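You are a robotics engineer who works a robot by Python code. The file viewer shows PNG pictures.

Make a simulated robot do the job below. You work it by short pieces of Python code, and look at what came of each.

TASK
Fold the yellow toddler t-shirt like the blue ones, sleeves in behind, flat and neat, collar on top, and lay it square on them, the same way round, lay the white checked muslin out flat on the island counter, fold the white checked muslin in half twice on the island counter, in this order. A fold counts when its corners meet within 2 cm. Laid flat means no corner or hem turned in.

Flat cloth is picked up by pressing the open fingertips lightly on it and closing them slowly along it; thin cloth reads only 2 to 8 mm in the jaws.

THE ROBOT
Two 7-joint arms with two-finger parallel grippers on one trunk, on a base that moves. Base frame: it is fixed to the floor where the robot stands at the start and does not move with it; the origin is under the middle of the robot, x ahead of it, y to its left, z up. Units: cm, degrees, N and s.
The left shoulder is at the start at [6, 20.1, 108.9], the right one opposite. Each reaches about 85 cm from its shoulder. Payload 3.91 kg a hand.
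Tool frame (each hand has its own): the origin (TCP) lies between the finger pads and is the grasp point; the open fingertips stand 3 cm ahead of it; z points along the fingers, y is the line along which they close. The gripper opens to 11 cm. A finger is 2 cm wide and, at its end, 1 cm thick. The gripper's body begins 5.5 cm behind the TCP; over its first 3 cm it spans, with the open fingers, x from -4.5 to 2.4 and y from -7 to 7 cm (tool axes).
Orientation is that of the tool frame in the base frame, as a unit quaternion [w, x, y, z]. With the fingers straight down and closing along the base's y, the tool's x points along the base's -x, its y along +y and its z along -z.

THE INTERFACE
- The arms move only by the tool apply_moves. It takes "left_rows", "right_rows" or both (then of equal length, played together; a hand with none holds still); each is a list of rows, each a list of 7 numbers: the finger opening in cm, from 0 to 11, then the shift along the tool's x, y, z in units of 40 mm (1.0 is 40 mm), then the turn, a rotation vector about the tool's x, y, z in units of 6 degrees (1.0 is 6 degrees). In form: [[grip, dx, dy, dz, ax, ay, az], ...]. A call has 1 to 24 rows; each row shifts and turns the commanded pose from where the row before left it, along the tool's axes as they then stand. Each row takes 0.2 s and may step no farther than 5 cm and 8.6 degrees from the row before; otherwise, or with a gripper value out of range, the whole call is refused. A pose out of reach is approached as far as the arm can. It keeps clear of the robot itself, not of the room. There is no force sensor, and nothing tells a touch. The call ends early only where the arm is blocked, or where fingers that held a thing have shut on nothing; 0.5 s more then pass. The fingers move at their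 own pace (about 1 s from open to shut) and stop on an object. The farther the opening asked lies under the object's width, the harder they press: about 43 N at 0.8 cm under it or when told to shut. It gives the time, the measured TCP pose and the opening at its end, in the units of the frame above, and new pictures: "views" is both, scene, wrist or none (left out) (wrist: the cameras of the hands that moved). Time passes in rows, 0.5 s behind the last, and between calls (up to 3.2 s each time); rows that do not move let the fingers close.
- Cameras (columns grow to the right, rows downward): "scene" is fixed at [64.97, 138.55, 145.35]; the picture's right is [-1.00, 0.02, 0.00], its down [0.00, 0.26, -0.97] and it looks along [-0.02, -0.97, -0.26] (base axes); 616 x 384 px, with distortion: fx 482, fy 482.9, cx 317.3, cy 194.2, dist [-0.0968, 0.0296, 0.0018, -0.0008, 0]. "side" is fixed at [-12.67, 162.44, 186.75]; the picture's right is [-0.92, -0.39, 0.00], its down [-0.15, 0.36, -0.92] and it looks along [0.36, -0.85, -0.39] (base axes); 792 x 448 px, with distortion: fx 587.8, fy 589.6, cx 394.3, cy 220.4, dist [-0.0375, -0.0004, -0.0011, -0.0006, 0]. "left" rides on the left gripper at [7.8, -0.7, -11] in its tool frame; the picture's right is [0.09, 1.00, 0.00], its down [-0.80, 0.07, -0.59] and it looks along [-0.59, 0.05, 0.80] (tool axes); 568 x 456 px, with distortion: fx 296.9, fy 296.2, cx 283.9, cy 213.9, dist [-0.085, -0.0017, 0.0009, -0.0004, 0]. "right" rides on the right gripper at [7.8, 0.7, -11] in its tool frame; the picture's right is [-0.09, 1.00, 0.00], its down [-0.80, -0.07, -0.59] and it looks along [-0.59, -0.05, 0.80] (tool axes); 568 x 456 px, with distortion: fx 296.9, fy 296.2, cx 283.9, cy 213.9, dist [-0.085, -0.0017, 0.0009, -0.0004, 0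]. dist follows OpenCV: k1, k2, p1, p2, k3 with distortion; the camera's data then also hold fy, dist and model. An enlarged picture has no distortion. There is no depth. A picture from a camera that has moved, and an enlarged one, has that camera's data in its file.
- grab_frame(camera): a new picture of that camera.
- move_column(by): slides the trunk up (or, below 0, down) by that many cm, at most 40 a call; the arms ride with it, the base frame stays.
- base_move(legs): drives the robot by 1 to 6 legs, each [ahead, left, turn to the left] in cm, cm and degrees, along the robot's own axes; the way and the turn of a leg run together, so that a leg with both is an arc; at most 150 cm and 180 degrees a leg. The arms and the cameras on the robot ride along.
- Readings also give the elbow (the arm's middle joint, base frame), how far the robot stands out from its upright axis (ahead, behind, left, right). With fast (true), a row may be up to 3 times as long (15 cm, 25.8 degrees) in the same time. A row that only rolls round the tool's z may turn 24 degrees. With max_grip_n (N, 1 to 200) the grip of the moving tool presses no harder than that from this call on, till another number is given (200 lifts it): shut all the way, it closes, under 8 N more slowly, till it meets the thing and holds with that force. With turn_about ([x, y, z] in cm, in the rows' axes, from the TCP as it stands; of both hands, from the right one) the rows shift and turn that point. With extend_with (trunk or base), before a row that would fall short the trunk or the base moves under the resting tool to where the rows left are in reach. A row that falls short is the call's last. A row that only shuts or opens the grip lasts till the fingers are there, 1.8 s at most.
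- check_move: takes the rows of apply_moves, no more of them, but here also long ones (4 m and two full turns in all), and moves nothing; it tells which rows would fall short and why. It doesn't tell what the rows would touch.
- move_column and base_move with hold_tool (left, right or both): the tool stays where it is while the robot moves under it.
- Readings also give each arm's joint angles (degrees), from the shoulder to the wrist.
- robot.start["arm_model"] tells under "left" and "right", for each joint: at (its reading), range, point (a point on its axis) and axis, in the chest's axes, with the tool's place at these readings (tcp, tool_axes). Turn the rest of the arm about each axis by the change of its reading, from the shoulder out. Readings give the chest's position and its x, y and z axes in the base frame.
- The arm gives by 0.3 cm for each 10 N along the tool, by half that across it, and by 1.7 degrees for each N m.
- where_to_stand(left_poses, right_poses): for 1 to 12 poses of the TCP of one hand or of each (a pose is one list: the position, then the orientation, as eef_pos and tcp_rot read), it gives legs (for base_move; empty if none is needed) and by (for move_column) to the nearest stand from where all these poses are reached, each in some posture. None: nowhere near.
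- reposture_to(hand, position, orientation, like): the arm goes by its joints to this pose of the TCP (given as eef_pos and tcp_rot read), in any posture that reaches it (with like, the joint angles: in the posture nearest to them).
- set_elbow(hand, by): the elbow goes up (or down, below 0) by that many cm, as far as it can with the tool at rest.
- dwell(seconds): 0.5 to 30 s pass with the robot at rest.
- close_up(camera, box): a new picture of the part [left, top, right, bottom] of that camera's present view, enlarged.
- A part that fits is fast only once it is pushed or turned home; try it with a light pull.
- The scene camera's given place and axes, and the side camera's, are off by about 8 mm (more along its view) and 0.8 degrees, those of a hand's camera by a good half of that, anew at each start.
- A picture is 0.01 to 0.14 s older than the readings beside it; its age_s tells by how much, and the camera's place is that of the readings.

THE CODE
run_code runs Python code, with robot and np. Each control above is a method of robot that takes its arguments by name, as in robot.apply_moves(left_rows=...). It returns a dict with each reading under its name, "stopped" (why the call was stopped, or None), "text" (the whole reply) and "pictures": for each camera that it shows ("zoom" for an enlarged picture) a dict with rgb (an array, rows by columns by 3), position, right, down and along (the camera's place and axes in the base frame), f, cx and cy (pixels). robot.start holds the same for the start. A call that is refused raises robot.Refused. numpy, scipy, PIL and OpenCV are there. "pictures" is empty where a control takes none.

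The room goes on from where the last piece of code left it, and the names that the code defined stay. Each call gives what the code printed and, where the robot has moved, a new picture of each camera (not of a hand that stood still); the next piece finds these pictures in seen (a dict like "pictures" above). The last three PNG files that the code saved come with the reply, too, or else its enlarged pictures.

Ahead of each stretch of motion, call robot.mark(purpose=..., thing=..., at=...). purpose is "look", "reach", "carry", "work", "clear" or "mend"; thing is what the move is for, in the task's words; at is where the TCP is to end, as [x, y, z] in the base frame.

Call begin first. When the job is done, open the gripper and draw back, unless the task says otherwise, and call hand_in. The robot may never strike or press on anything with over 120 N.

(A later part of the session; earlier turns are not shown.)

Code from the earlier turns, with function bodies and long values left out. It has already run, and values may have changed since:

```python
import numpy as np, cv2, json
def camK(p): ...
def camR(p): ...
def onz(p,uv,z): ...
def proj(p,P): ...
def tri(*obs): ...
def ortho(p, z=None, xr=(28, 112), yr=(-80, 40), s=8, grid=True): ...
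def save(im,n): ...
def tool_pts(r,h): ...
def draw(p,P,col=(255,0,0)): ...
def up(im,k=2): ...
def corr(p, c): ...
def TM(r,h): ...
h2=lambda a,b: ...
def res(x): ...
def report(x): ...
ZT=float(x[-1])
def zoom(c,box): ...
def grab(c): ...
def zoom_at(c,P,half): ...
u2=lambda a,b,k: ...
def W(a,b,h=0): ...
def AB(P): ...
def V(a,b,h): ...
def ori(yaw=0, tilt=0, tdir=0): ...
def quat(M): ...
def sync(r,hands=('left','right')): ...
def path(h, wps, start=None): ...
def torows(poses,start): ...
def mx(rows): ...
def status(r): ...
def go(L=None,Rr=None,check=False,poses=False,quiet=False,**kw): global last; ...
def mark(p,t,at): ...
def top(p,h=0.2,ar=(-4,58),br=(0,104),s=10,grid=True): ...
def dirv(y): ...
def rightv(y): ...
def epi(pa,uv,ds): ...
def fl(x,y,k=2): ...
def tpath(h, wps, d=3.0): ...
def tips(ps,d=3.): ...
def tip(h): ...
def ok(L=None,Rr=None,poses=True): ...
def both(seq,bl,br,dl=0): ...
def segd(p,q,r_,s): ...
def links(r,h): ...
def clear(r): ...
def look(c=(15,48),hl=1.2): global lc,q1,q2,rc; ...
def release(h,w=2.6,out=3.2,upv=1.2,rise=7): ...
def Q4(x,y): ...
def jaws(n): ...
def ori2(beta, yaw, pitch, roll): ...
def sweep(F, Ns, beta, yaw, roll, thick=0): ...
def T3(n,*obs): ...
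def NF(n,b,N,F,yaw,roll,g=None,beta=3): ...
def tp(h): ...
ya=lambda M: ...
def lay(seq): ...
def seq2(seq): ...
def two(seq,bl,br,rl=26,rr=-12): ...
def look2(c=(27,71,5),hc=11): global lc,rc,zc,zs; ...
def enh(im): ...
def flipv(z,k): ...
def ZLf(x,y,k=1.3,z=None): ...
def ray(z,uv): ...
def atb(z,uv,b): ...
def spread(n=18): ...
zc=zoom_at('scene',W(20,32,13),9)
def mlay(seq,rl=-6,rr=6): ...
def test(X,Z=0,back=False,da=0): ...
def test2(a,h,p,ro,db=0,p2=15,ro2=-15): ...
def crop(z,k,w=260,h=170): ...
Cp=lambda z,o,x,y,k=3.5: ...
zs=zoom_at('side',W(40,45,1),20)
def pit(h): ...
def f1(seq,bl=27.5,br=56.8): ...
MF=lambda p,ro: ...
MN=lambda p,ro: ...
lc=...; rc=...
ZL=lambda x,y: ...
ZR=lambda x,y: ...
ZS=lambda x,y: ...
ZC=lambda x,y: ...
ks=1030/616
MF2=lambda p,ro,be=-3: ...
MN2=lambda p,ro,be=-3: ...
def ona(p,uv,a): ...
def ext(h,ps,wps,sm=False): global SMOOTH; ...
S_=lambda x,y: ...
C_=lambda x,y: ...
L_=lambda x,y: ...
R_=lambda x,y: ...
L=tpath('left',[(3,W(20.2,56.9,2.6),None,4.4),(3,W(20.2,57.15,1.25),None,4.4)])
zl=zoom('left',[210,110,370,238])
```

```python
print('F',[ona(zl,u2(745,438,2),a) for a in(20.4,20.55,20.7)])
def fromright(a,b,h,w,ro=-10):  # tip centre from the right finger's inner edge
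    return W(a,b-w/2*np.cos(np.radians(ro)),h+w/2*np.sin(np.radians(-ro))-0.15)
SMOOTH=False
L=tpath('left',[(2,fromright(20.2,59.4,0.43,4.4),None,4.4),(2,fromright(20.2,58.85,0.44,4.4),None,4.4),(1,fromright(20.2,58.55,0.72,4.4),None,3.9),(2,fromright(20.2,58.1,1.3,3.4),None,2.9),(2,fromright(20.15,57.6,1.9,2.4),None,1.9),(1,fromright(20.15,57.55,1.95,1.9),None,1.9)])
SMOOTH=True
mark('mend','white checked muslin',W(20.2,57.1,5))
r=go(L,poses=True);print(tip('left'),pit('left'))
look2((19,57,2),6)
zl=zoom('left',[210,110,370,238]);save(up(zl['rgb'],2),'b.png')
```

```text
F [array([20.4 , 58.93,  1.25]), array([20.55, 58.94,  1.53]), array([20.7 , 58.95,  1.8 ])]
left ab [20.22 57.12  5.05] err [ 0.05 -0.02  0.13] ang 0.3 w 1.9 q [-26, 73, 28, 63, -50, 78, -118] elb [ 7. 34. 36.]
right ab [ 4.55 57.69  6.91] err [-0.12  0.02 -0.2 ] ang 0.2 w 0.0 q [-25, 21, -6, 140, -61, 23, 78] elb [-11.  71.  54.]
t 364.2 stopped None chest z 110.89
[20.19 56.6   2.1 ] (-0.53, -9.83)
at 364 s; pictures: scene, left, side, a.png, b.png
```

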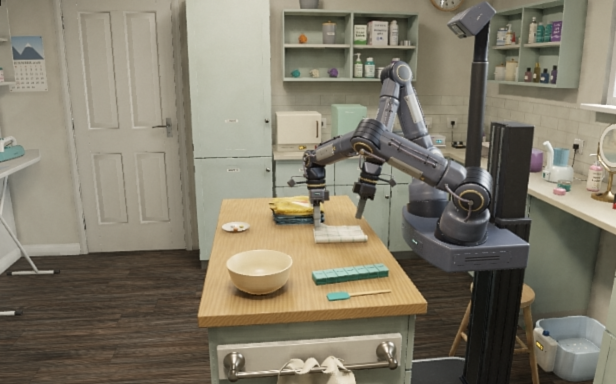

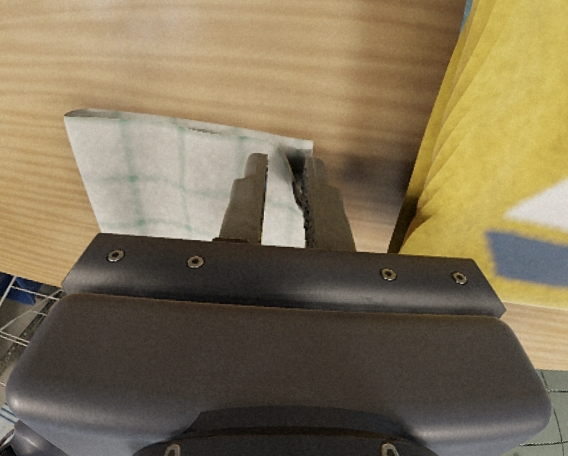

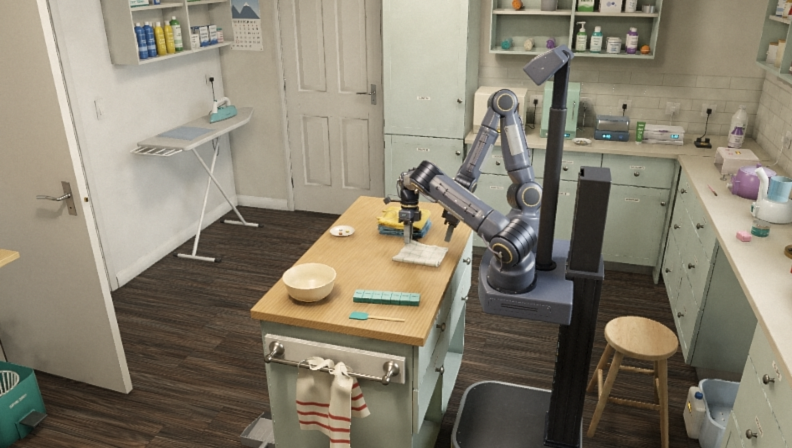

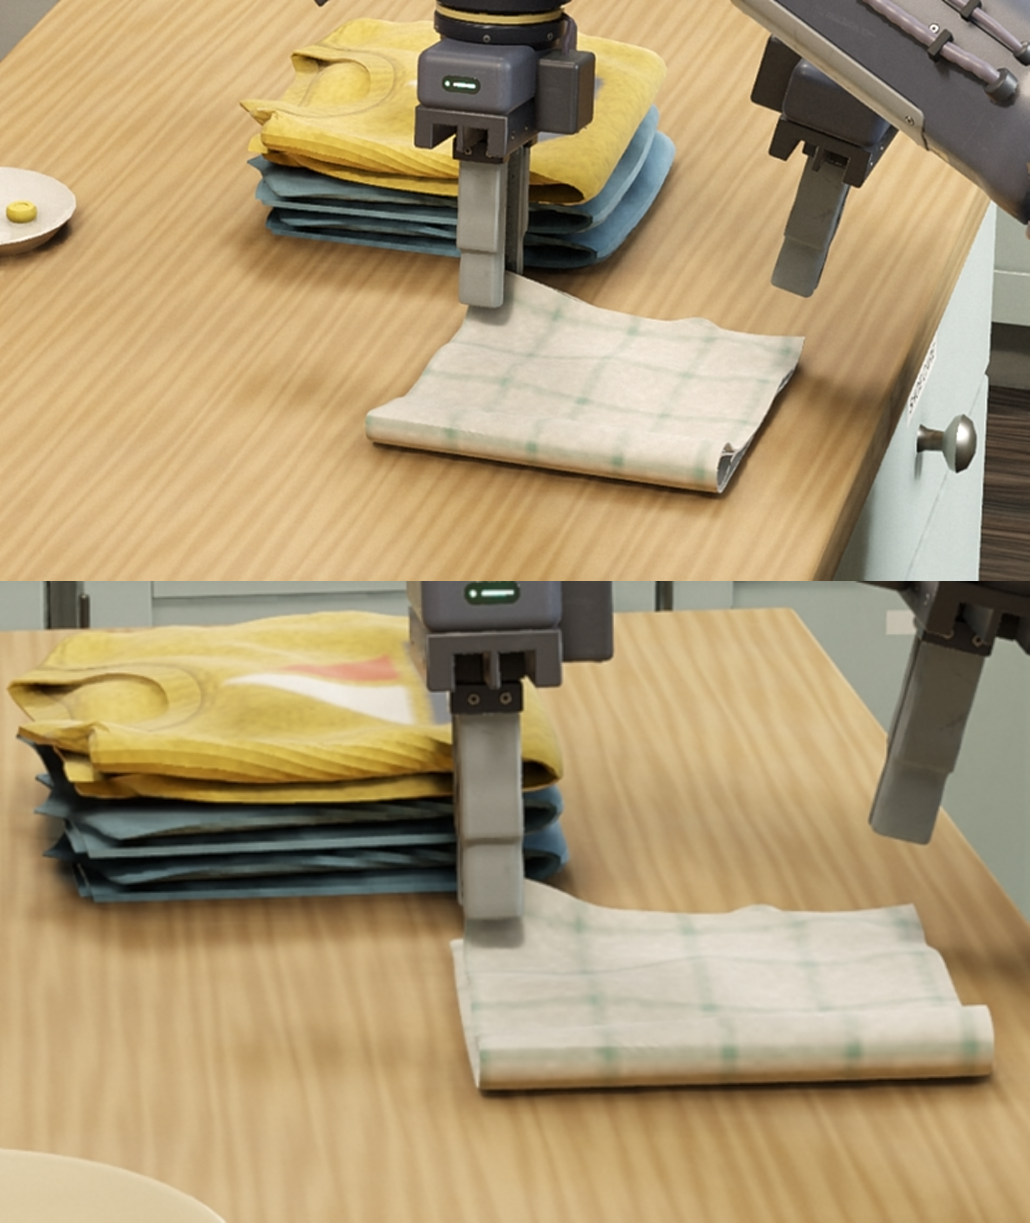

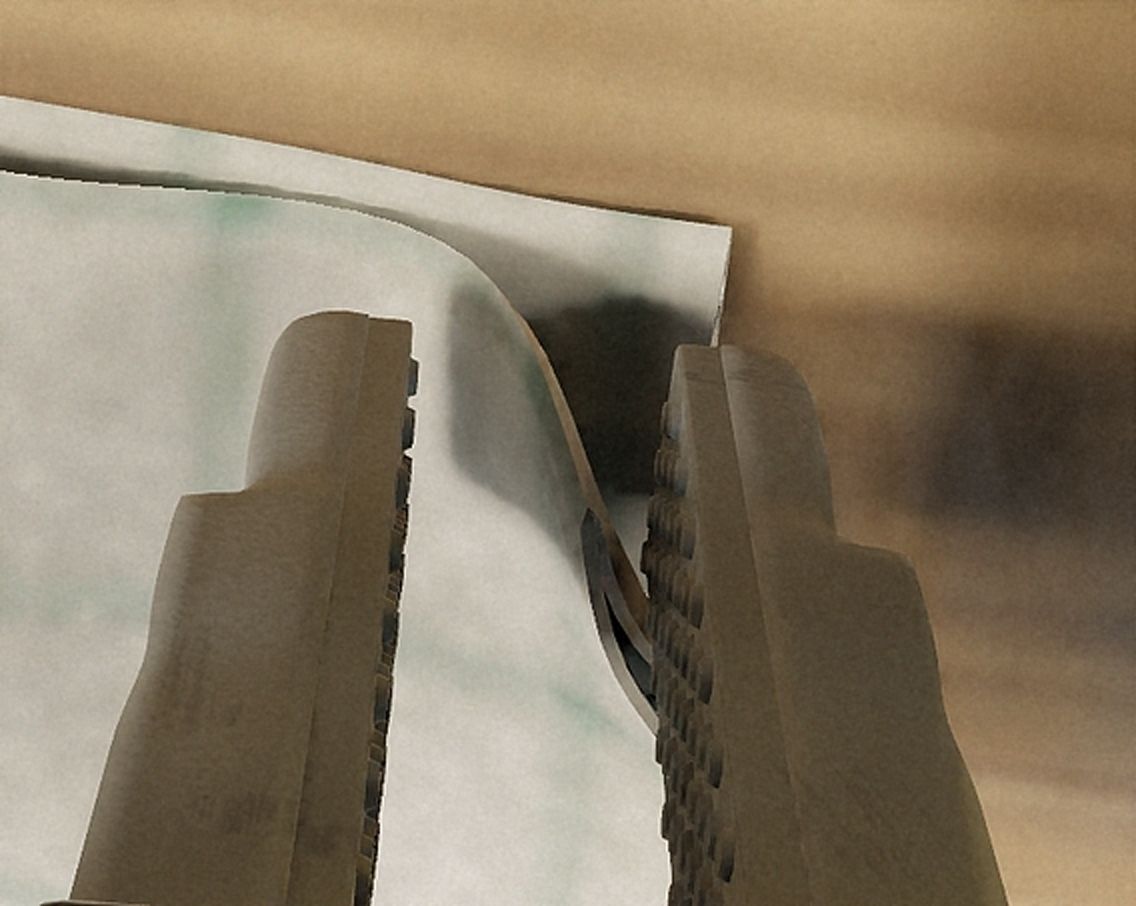

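```python
SMOOTH=False
L=tpath('left',[(1,None,None,1.4),(2,W(20.15,57.0,1.9),None,0.),(3,W(20.15,57.1,1.9),None,0.)])
SMOOTH=True
L=ext('left',L,[(4,W(20.05,55.6,4.2),MF2(-2,-9),0.),(4,W(19.7,53.2,6.3),MF2(-3,-7),0.)],sm=True)
Rw=tpath('right',[(6,None,None,0.),(8,W(5.8,57.2,6.8),MN2(9,-8),4.6)])
if ok(L,Rw):
    mark('mend','white checked muslin',W(19.8,53.6,9.3))
    r=go(L,Rw,poses=True);print(clear(r),tip('left'),tip('right'))
    look2((14,52,3),9)
    save(up(lc['rgb'],2),'b.png');save(up(rc['rgb'],2),'c.png')
```

```text
left 14 rows, max step (1.08, 0.56)
right 14 rows, max step (0.49, 0.98)
every row is in reach
left ab [19.85 53.56  9.44] err [ 0.01 -0.01  0.17] ang 0.1 w 0.24 q [-21, 65, 32, 70, -48, 80, -120] elb [ 7. 30. 39.]
right ab [ 5.21 57.57  9.54] err [-0.1  -0.03 -0.19] ang 0.5 w 4.56 q [-11, 15, 6, 135, -36, 28, 49] elb [-13.  74.  53.]
t 367.7 stopped None chest z 110.93
(np.float64(16.3), (np.int64(2), np.int64(2))) [19.72 53.19  6.47] [ 5.72 57.18  6.61]
at 368 s; pictures: scene, right, left, side, a.png, b.png, c.png
```

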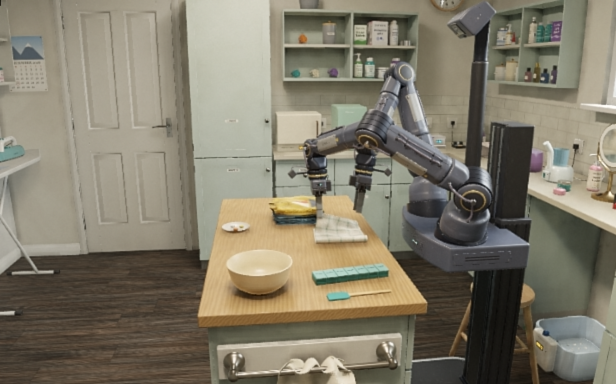

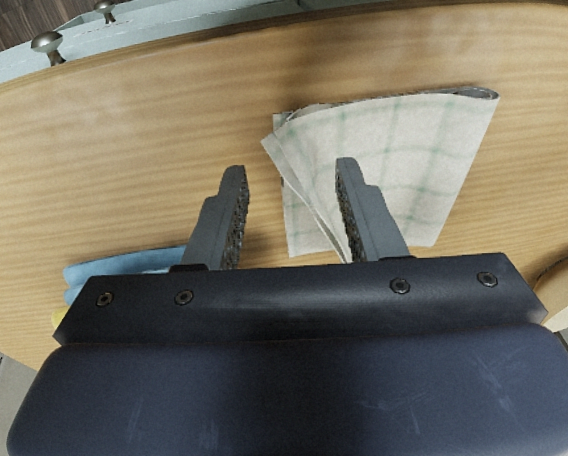

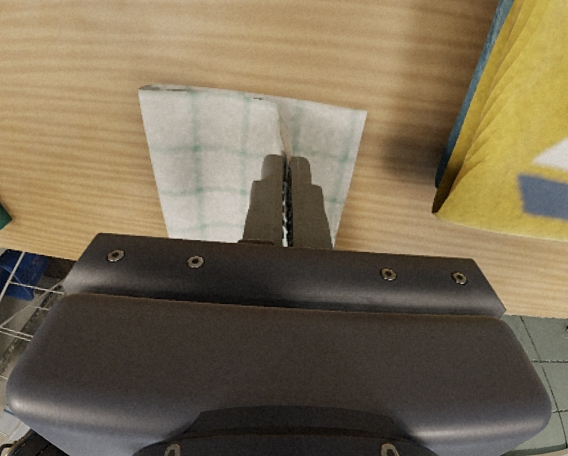

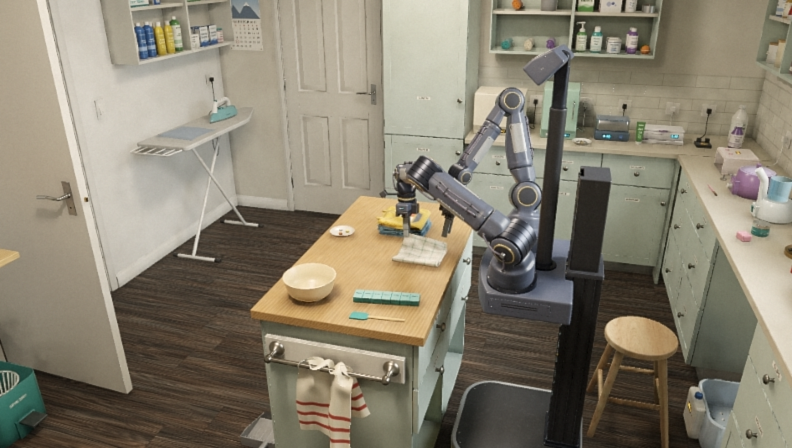

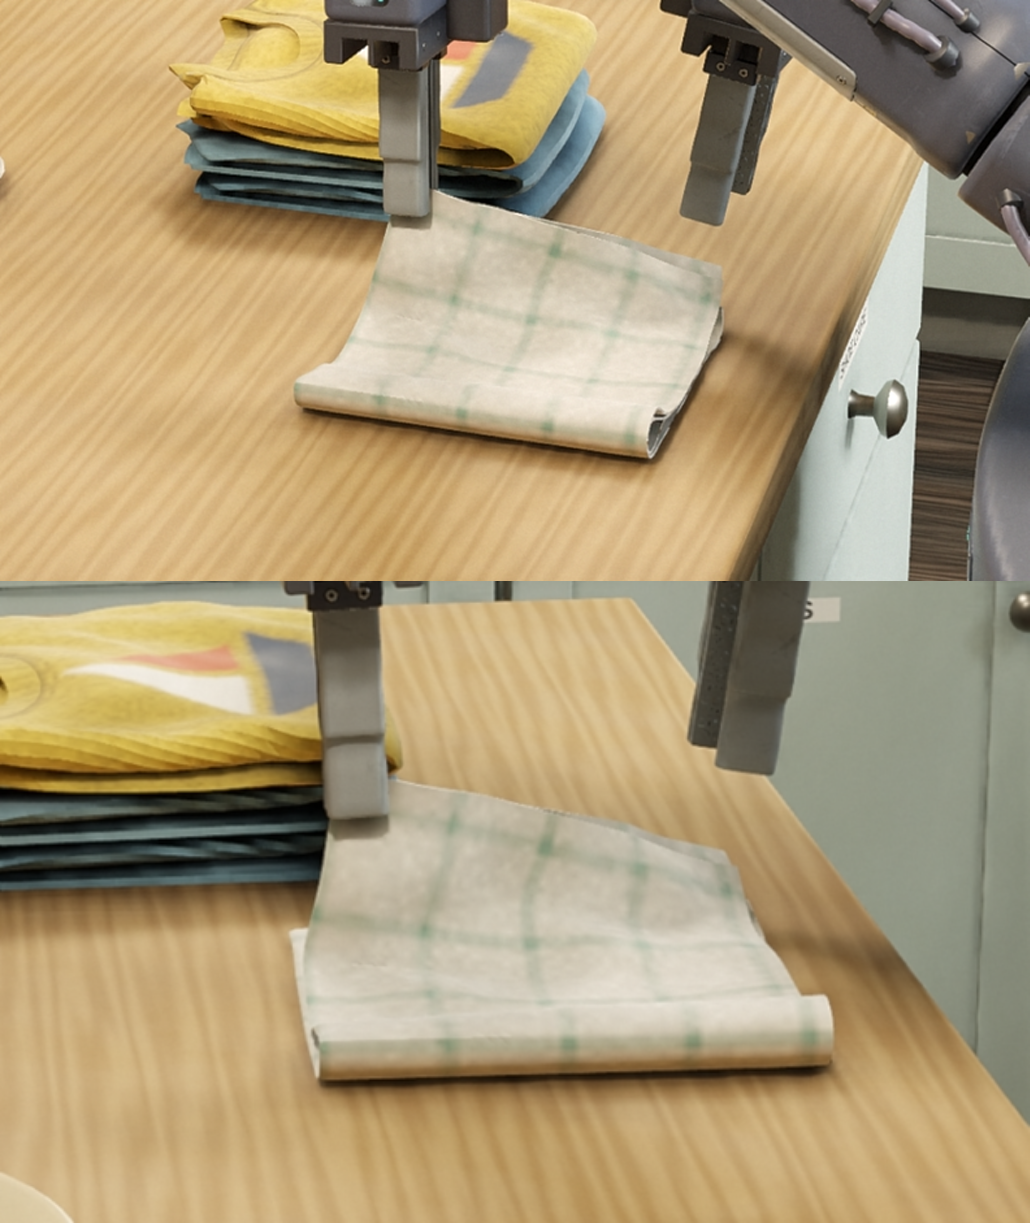

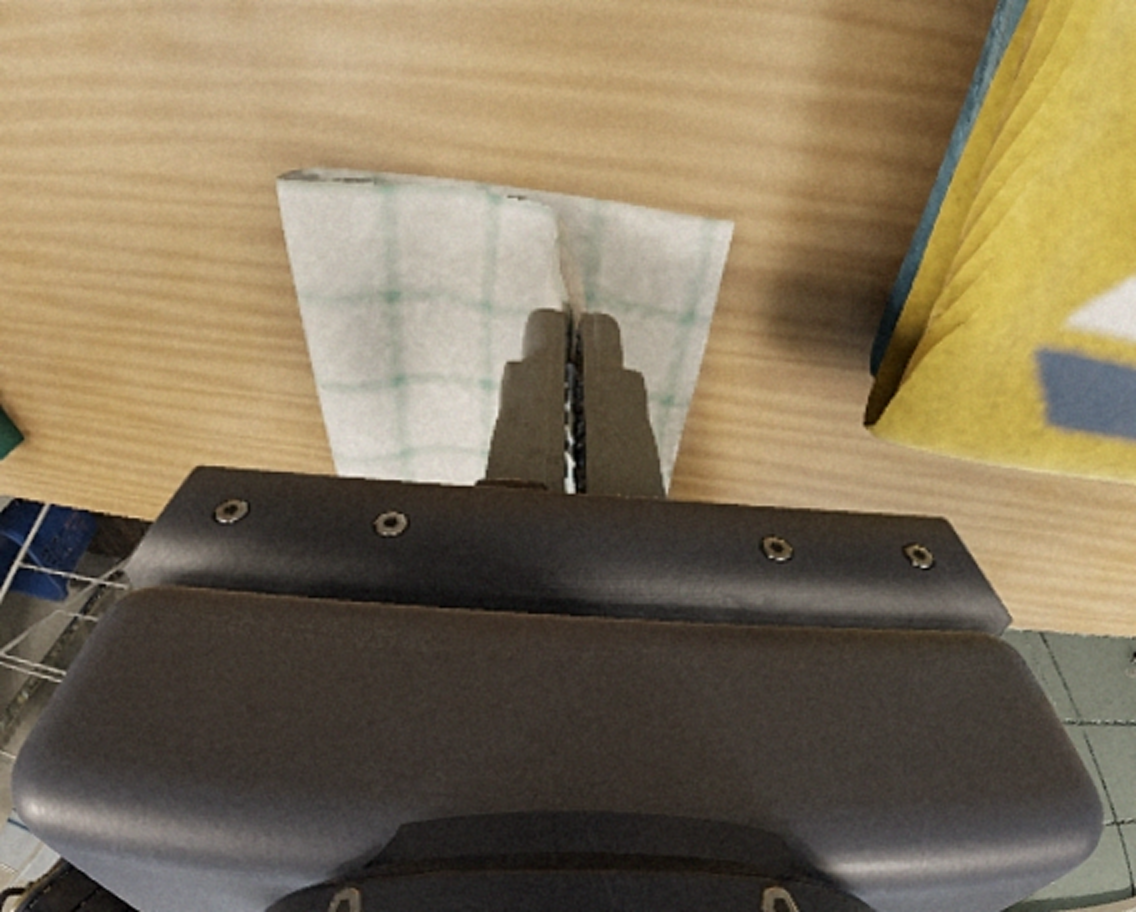

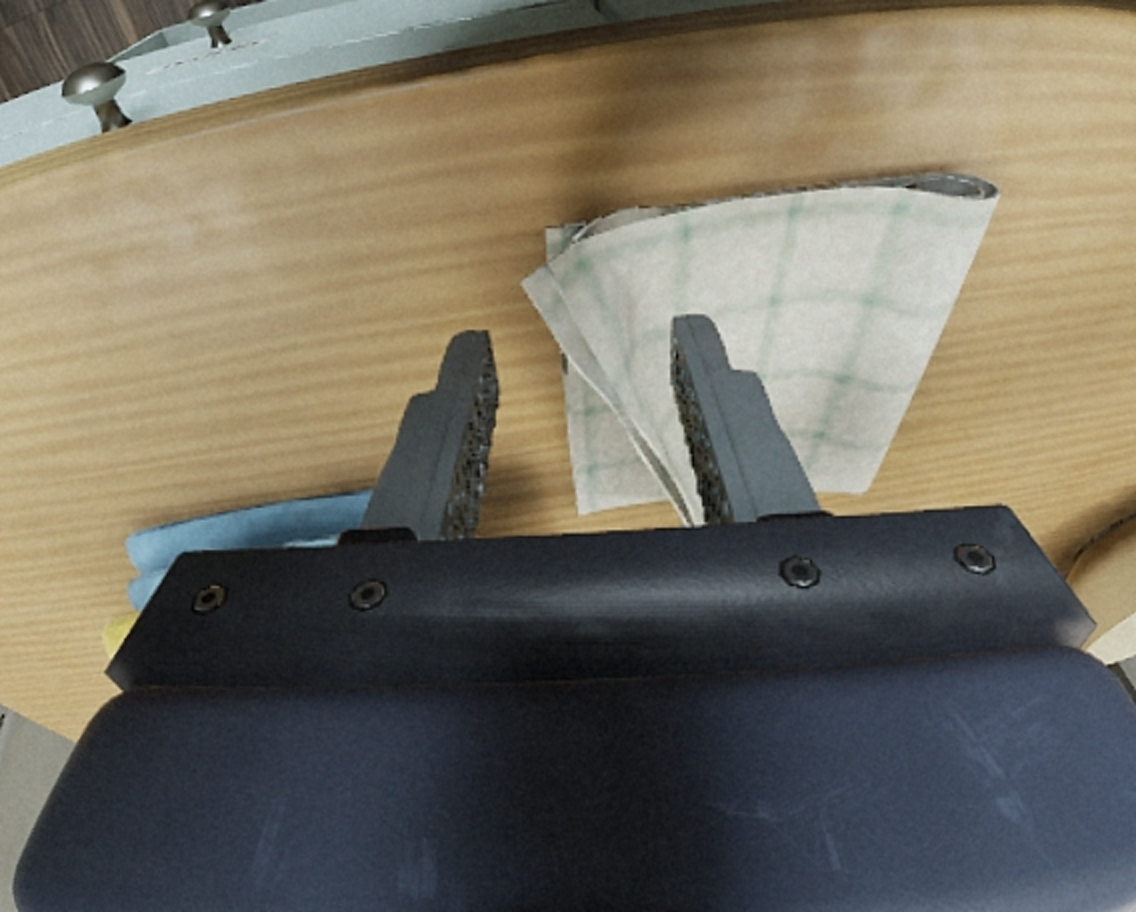

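```python
zr=zoom('right',[245,90,365,186]);save(up(zr['rgb'],2),'b.png')
z1=zoom_at('side',W(7,56,3),4);z2=zoom_at('scene',W(7,56,3),4)
a1,o1=crop(z1,6,170,110);a2,o2=crop(z2,6,170,110)
save(np.vstack([a1,a2]),'a.png')
```

```text
at 368 s; pictures: b.png, a.png
```

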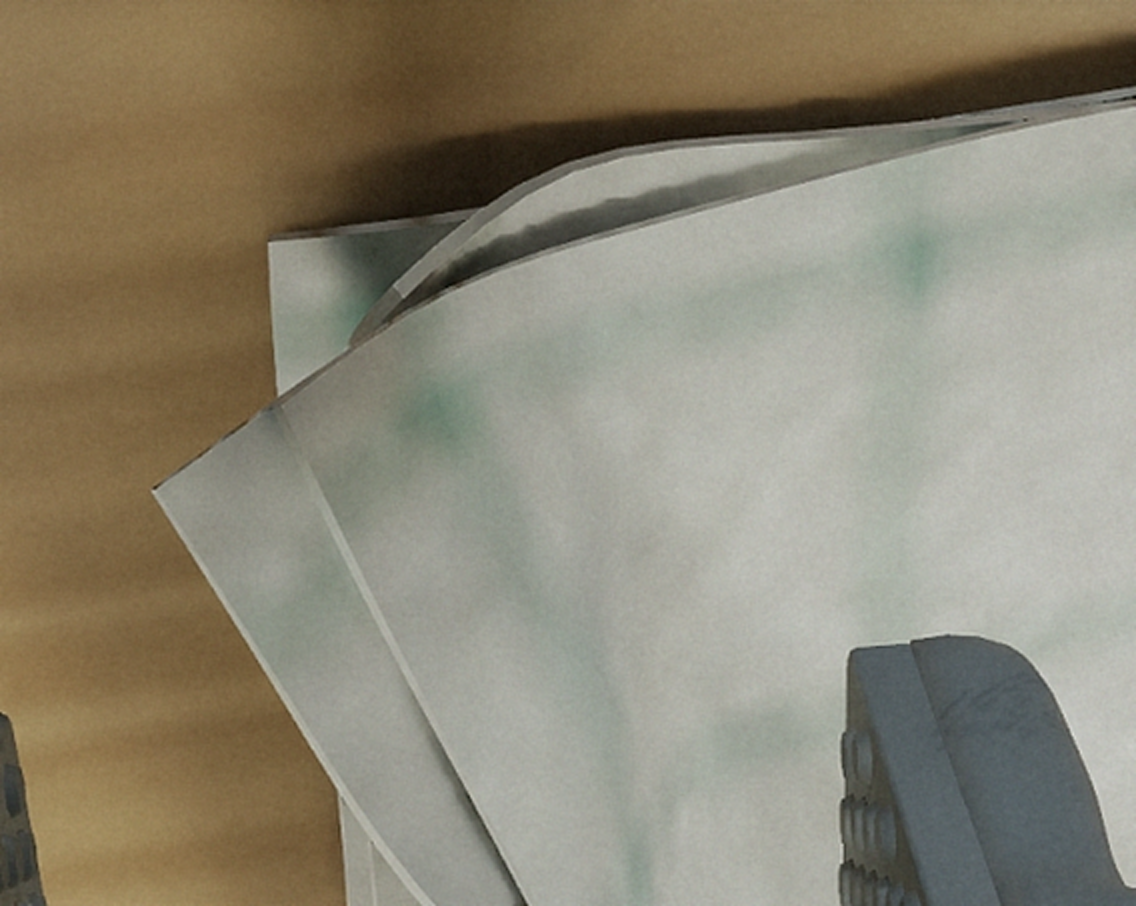

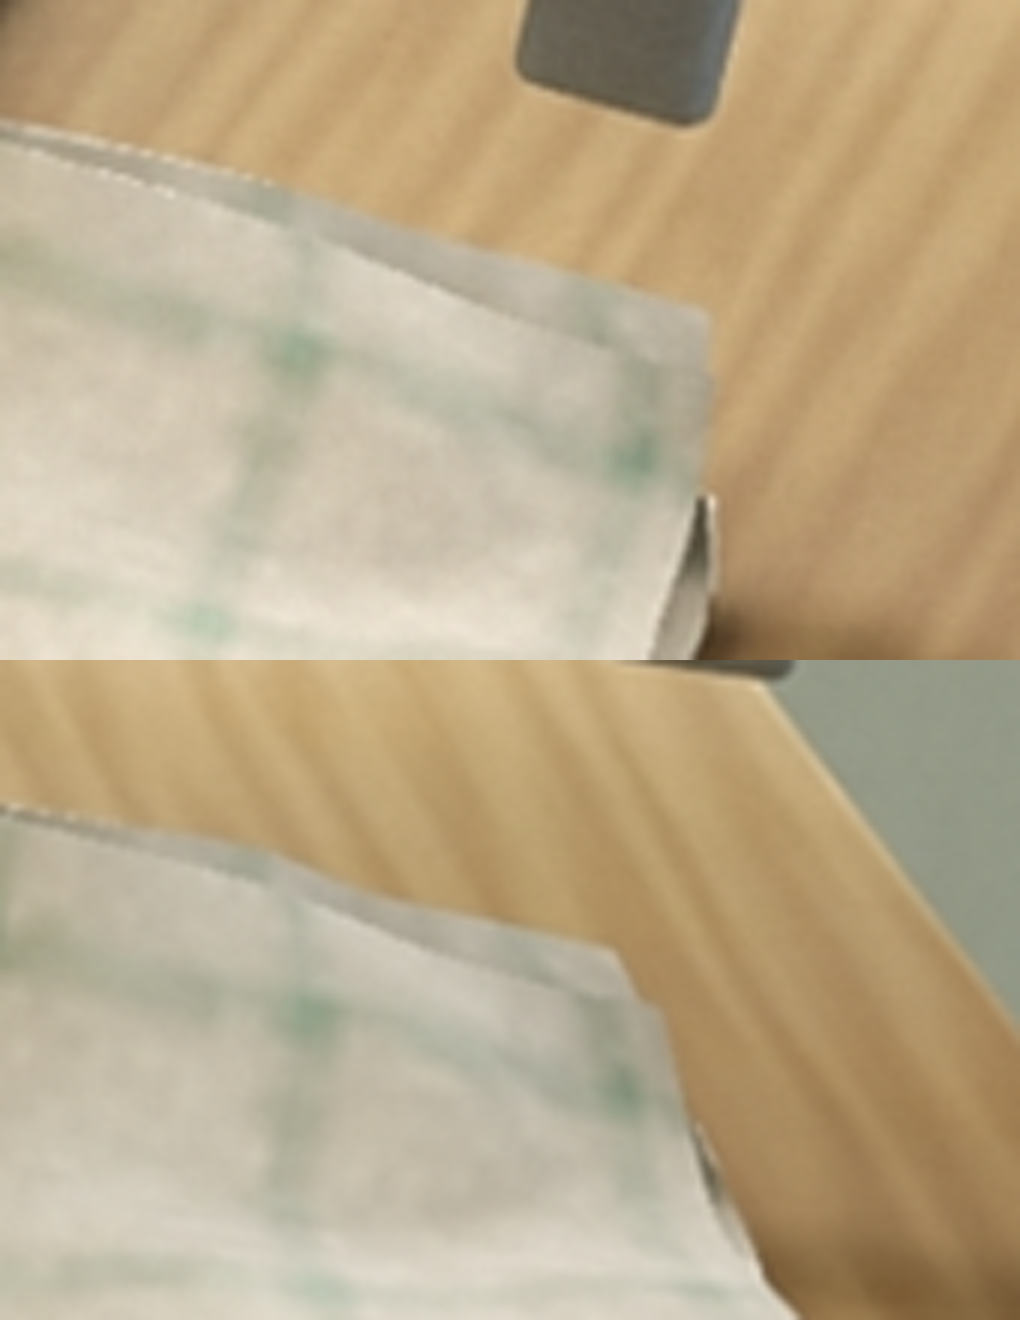

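```python
A1=lambda x,y:Cp(z1,o1,x,y,6);A2=lambda x,y:Cp(z2,o2,x,y-660,6);R_=lambda x,y:(zr,u2(x,y,2))
Rn=T3('R',A1(712,315),A2(615,950),R_(153,490))
Sn=T3('S',A1(713,385),A2(657,1007),R_(275,407))
Qn=T3('Q',A1(712,495),R_(399,292),A2(698,1123))
Pn=onz(zr,u2(269,240,2),ZT+.2);print('P',AB(Pn));print(np.linalg.norm(Rn-Sn))
print('G',AB(onz(lc,u2(734,222,2),ZT+.4)))
```

```text
R [ 5.54 58.43  2.66] [0.04, 0.04, 0.05]
S [ 5.31 57.52  2.32] [0.07, 0.06, 0.04]
Q [ 5.09 56.52  1.47] [0.02, 0.05, 0.06]
P [ 5.24 57.31  0.2 ]
0.999449848666755
G [21.3  57.98  0.4 ]
at 368 s; pictures: none, as the robot has not moved
```

```python
L=tpath('left',[(6,W(19.9,48.8,8.8),MF2(-4,-5),0.)])
Rw=tpath('right',[(2,W(5.9,56.9,8.2),None,4.6),(4,W(6.3,55.0,9.6),MN2(9,-10),4.6)])
if ok(L,Rw):
    mark('mend','white checked muslin',W(20.1,49.1,11.8))
    r=go(L,Rw,poses=True);print(clear(r),tip('left'),tip('right'))
    look2((14,52,4),9)
    save(up(lc['rgb'],2),'b.png');save(up(rc['rgb'],2),'c.png')
```

```text
left 6 rows, max step (1.24, 0.37)
right 6 rows, max step (0.85, 0.5)
every row is in reach
left ab [20.14 49.02 11.92] err [ 0.05 -0.06  0.14] ang 0.1 w 0.24 q [-15, 58, 34, 76, -46, 80, -124] elb [ 6. 25. 41.]
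right ab [ 5.7  55.46 12.35] err [-0.11 -0.04 -0.17] ang 0.4 w 4.56 q [-12, 12, 10, 132, -29, 33, 45] elb [-15.  74.  54.]
t 369.5 stopped None chest z 110.93
(np.float64(17.1), (np.int64(2), np.int64(2))) [19.95 48.74  8.94] [ 6.21 54.96  9.44]
at 370 s; pictures: scene, right, left, side, a.png, b.png, c.png
```

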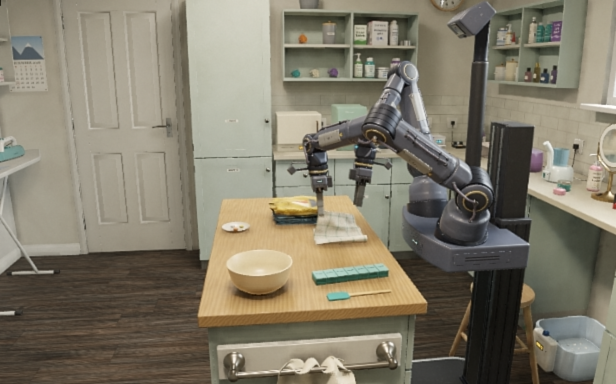

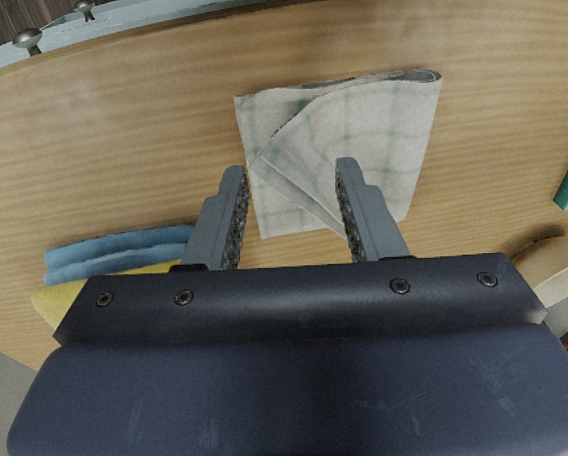

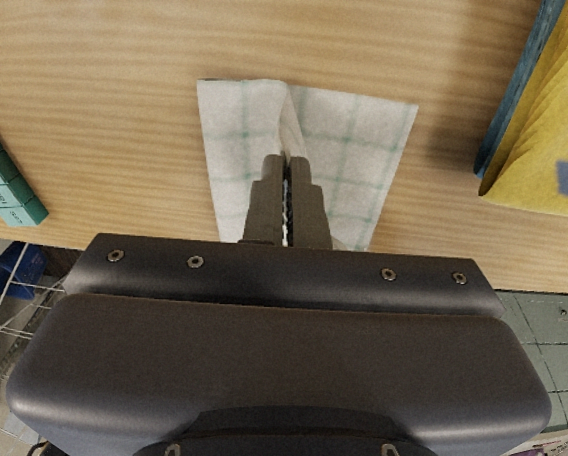

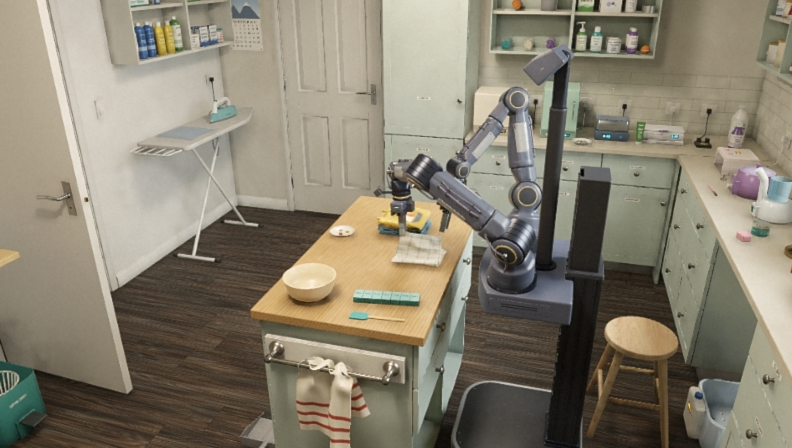

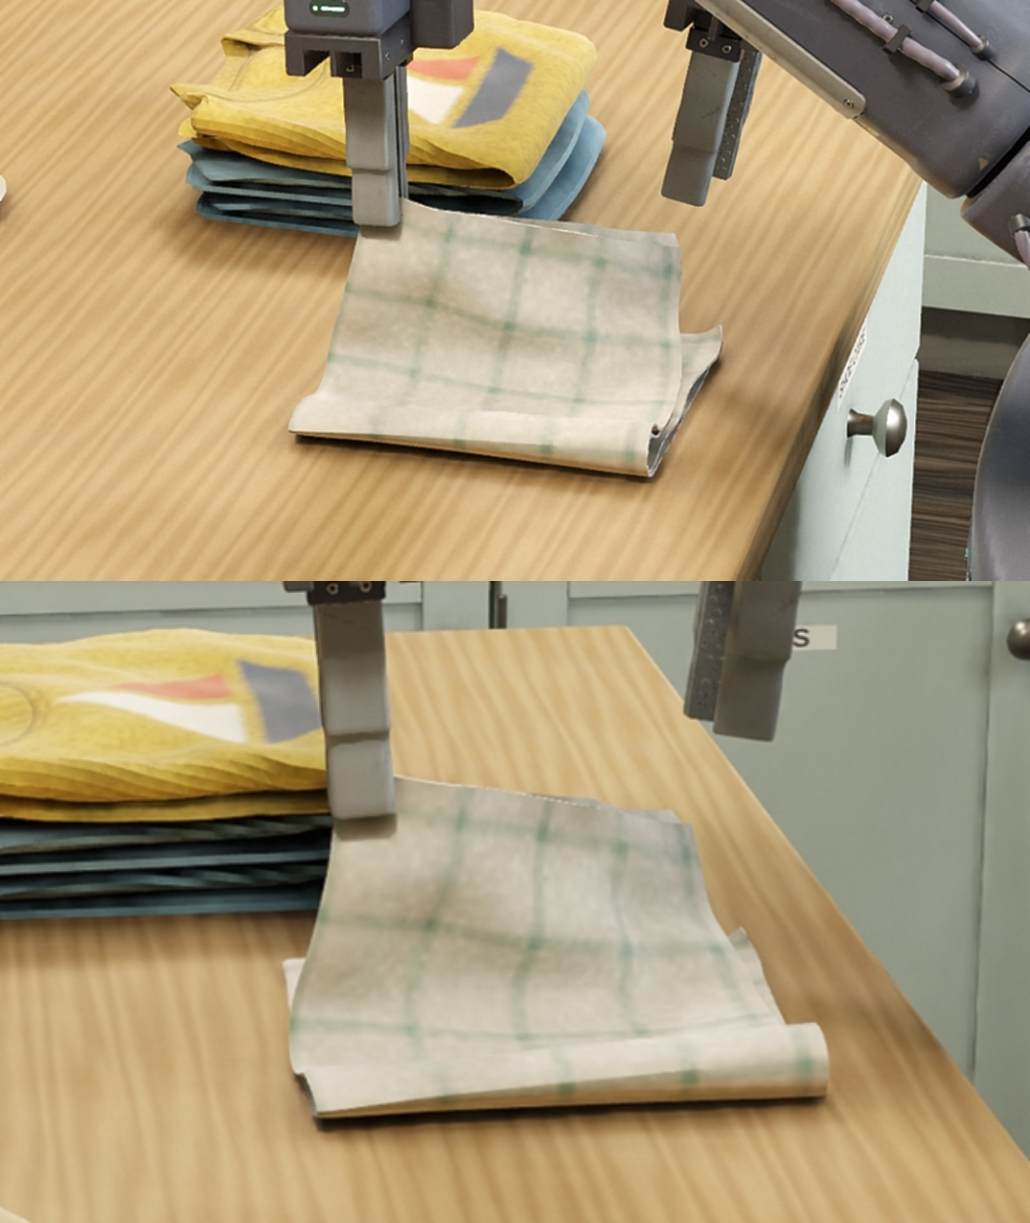

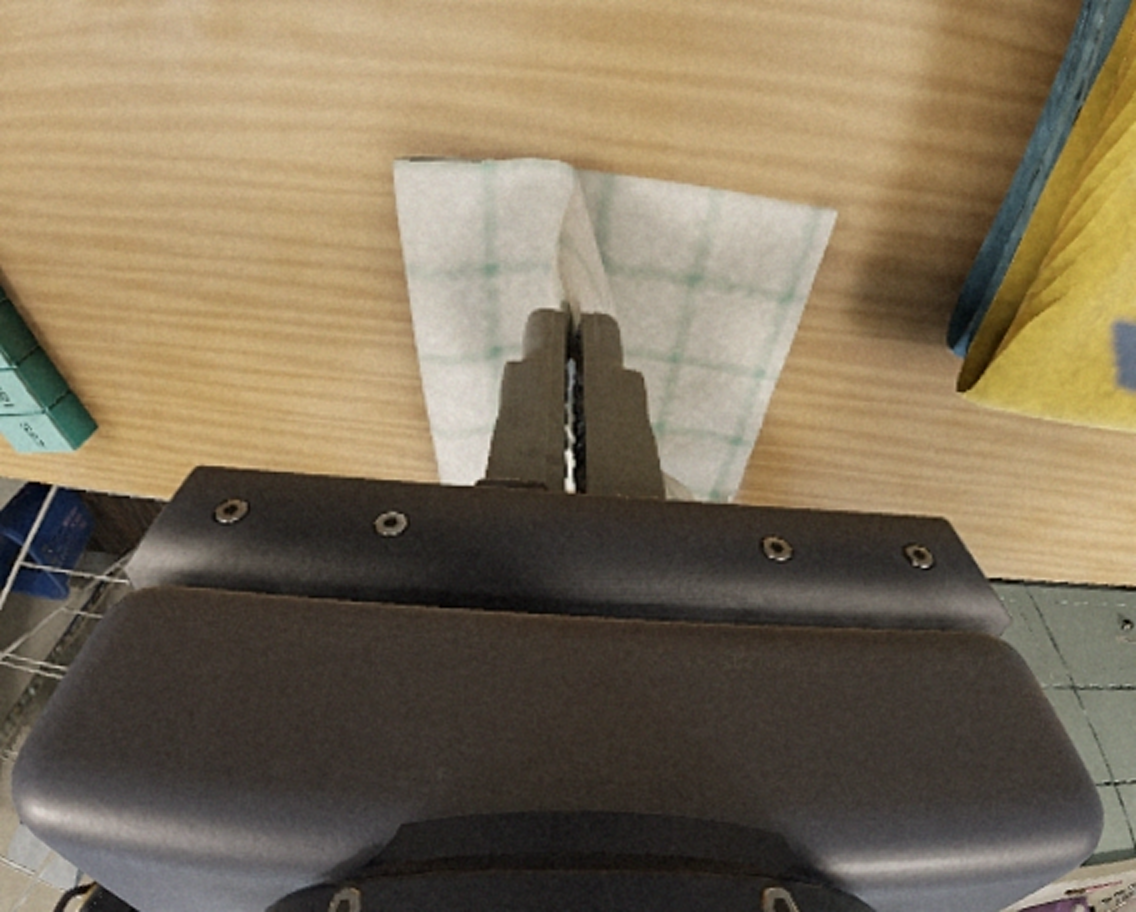

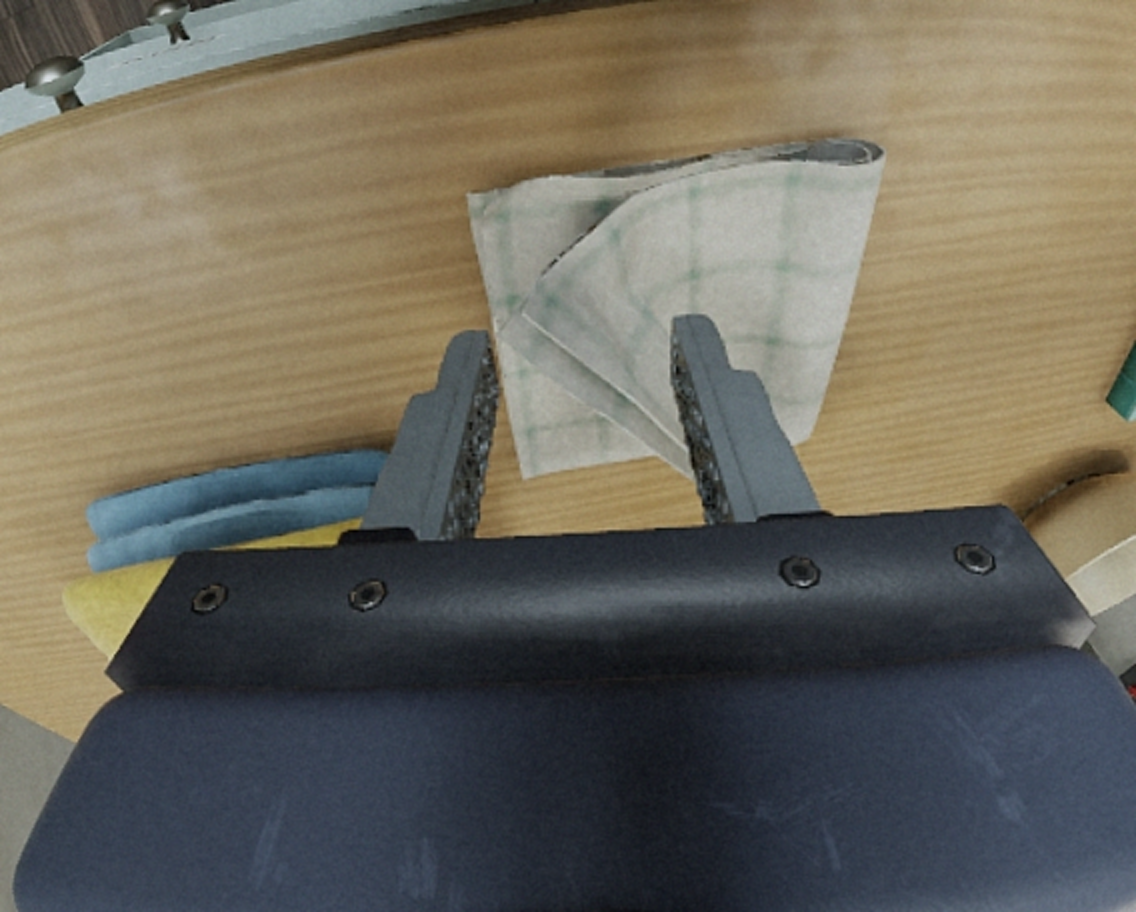

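```python
zr=zoom('right',[225,80,355,184]);save(up(zr['rgb'],2),'b.png')
z1=zoom_at('side',W(8,55,5),4);z2=zoom_at('scene',W(8,55,5),4)
a1,o1=crop(z1,6,170,110);a2,o2=crop(z2,6,170,110)
save(np.vstack([a1,a2]),'a.png')
```

```text
at 370 s; pictures: b.png, a.png
```

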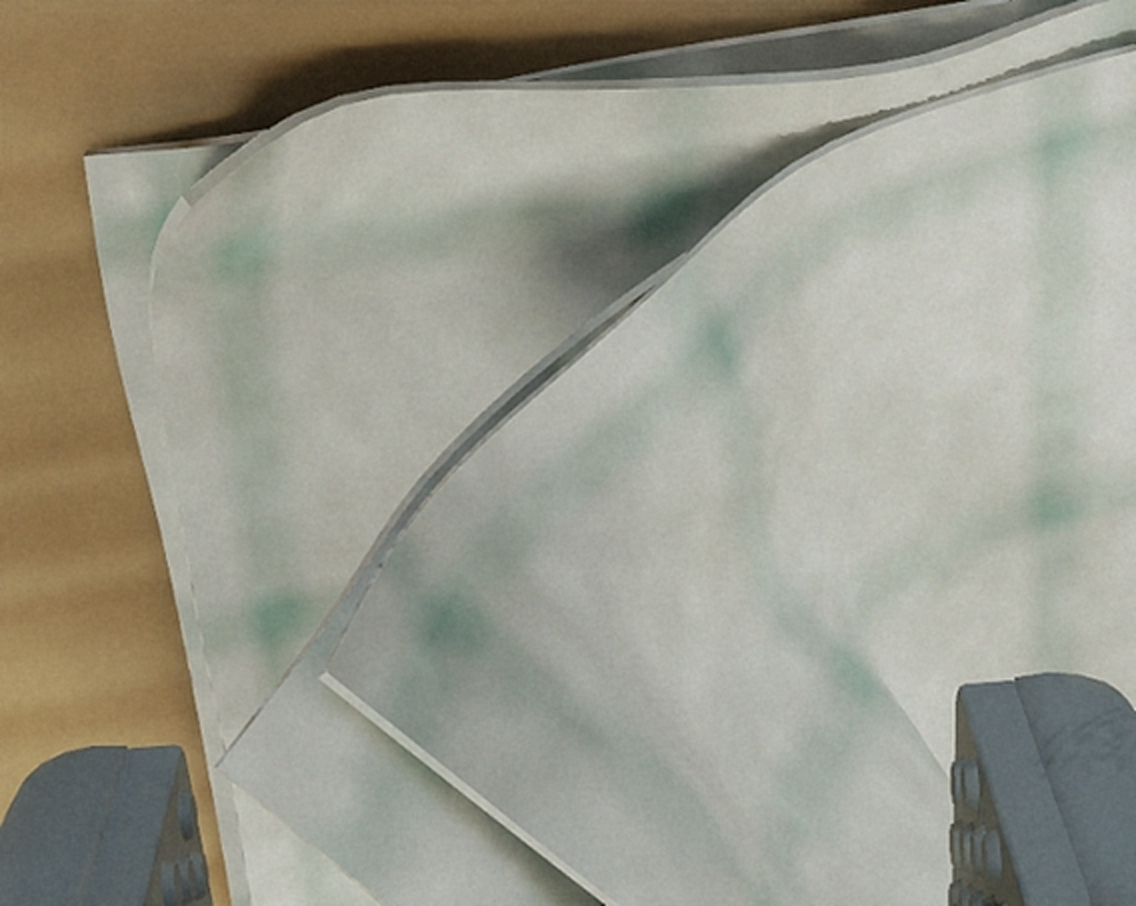

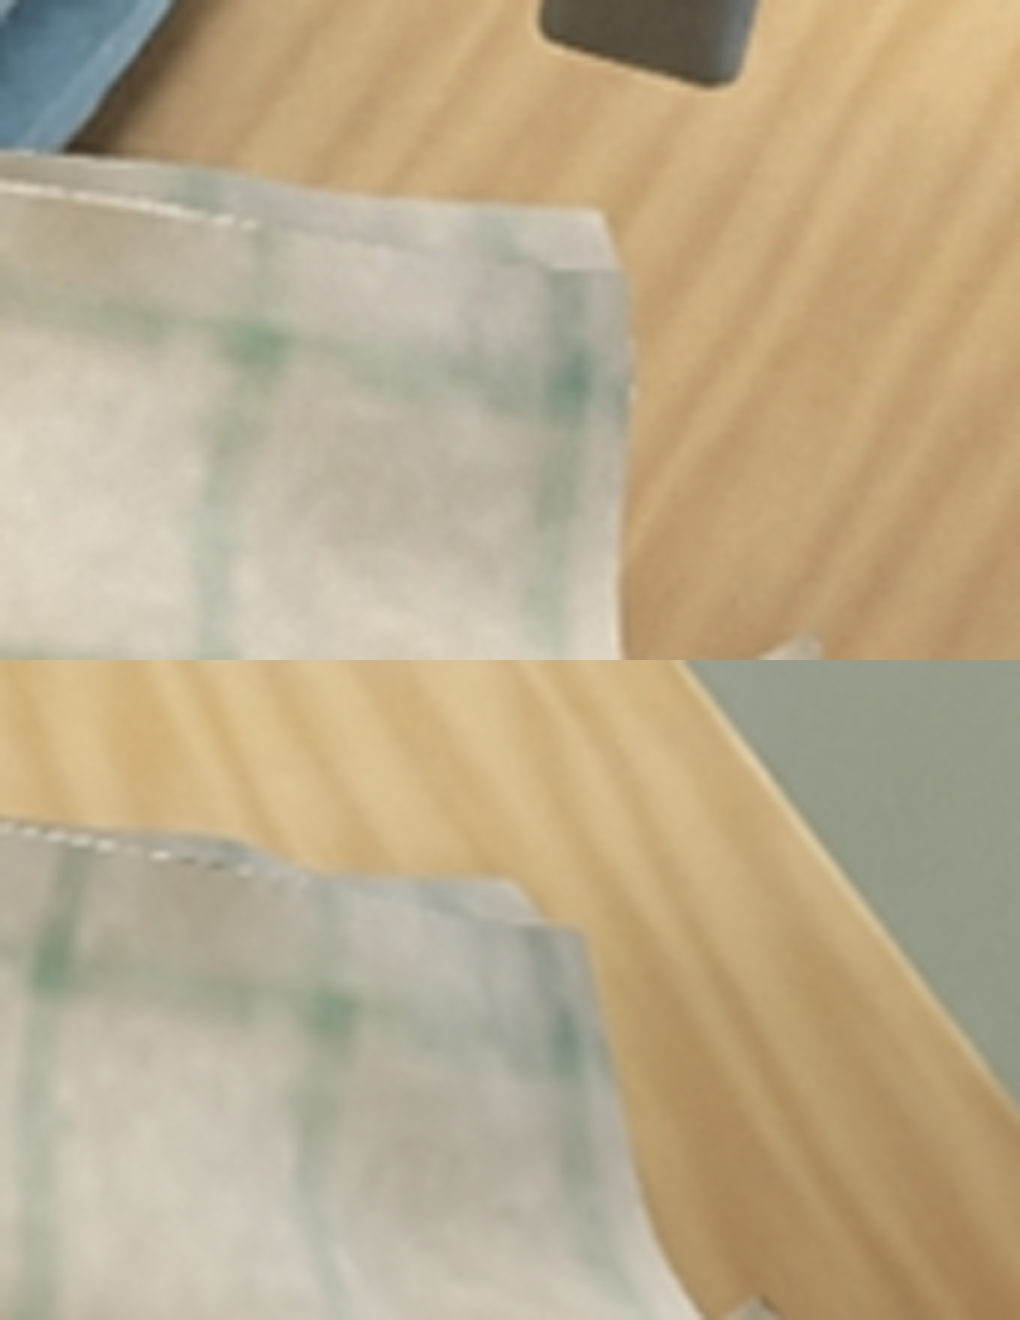

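```python
A1=lambda x,y:Cp(z1,o1,x,y,6);A2=lambda x,y:Cp(z2,o2,x,y-660,6);R_=lambda x,y:(zr,u2(x,y,2))
Rn=T3('R',A1(600,211),A2(514,880),R_(217,766))
Sn=T3('S',A1(628,272),A2(583,929),R_(322,677))
x1=T3('x1',A1(570,383),A2(565,1040),R_(452,622))
x2=T3('x2',A1(257,350),A2(333,1012),R_(725,860+0)) 
print('P',AB(onz(zr,u2(84,155,2),ZT+.2)),'G',AB(onz(lc,u2(837,211,2),ZT+.4)))
T3('x2b',A1(257,350),A2(333,1012))
S_=lambda x,y:(zs,u2(x,y,1.3));C_=lambda x,y:(zc,u2(x,y-582,ks))
T3('x3 (2nd line, near)',S_(662,341),R_(718,345));T3('x4',S_(589,337),R_(852,672))
```

```text
R [ 7.63 57.16  5.77] [0.04, 0.04, 0.02]
S [ 7.15 56.24  5.55] [0.03, 0.06, 0.04]
x1 [ 7.49 55.15  4.72] [0.04, 0.02, 0.02]
x2 [10.16 53.24  5.55] [0.26, 0.16, 0.34]
P [ 5.23 57.29  0.2 ] G [21.11 57.82  0.4 ]
x2b [10.29 52.66  5.89] [0.01, 0.01]
x3 (2nd line, near) [ 7.04 52.38  2.28] [0.11, 0.11]
x4 [10.39 51.33  2.57] [0.07, 0.07]
at 370 s; pictures: none, as the robot has not moved
```

```python
Mg=ori2(33,0,12,-20)
Rw=tpath('right',[(6,W(7.75,56.2,7.9),Mg,4.6),(4,W(7.7,55.0,5.0),Mg,4.6)])
if ok(None,Rw):
    mark('mend','white checked muslin',W(7.8,56.2,7.8))
    r=go(Rr=Rw,poses=True);print(clear(r),tip('left'),tip('right'))
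    look2((12,53,4),8)
    save(up(rc['rgb'],2),'c.png')
```

```text
right 10 rows, max step (1.05, 6.52)
every row is in reach
left ab [20.14 49.04 11.91] err [ 0.04 -0.04  0.13] ang 0.1 w 0.24 q [-15, 58, 34, 76, -46, 80, -123] elb [ 6. 25. 41.]
right ab [ 7.66 56.13  7.57] err [-0.11 -0.05 -0.19] ang 0.4 w 4.56 q [13, 25, 20, 126, -10, 32, -22] elb [-8. 78. 50.]
t 372.0 stopped None chest z 110.93
(np.float64(16.1), (np.int64(2), np.int64(2))) [19.95 48.76  8.93] [ 7.6  54.96  4.81]
at 372 s; pictures: scene, right, side, a.png, c.png
```

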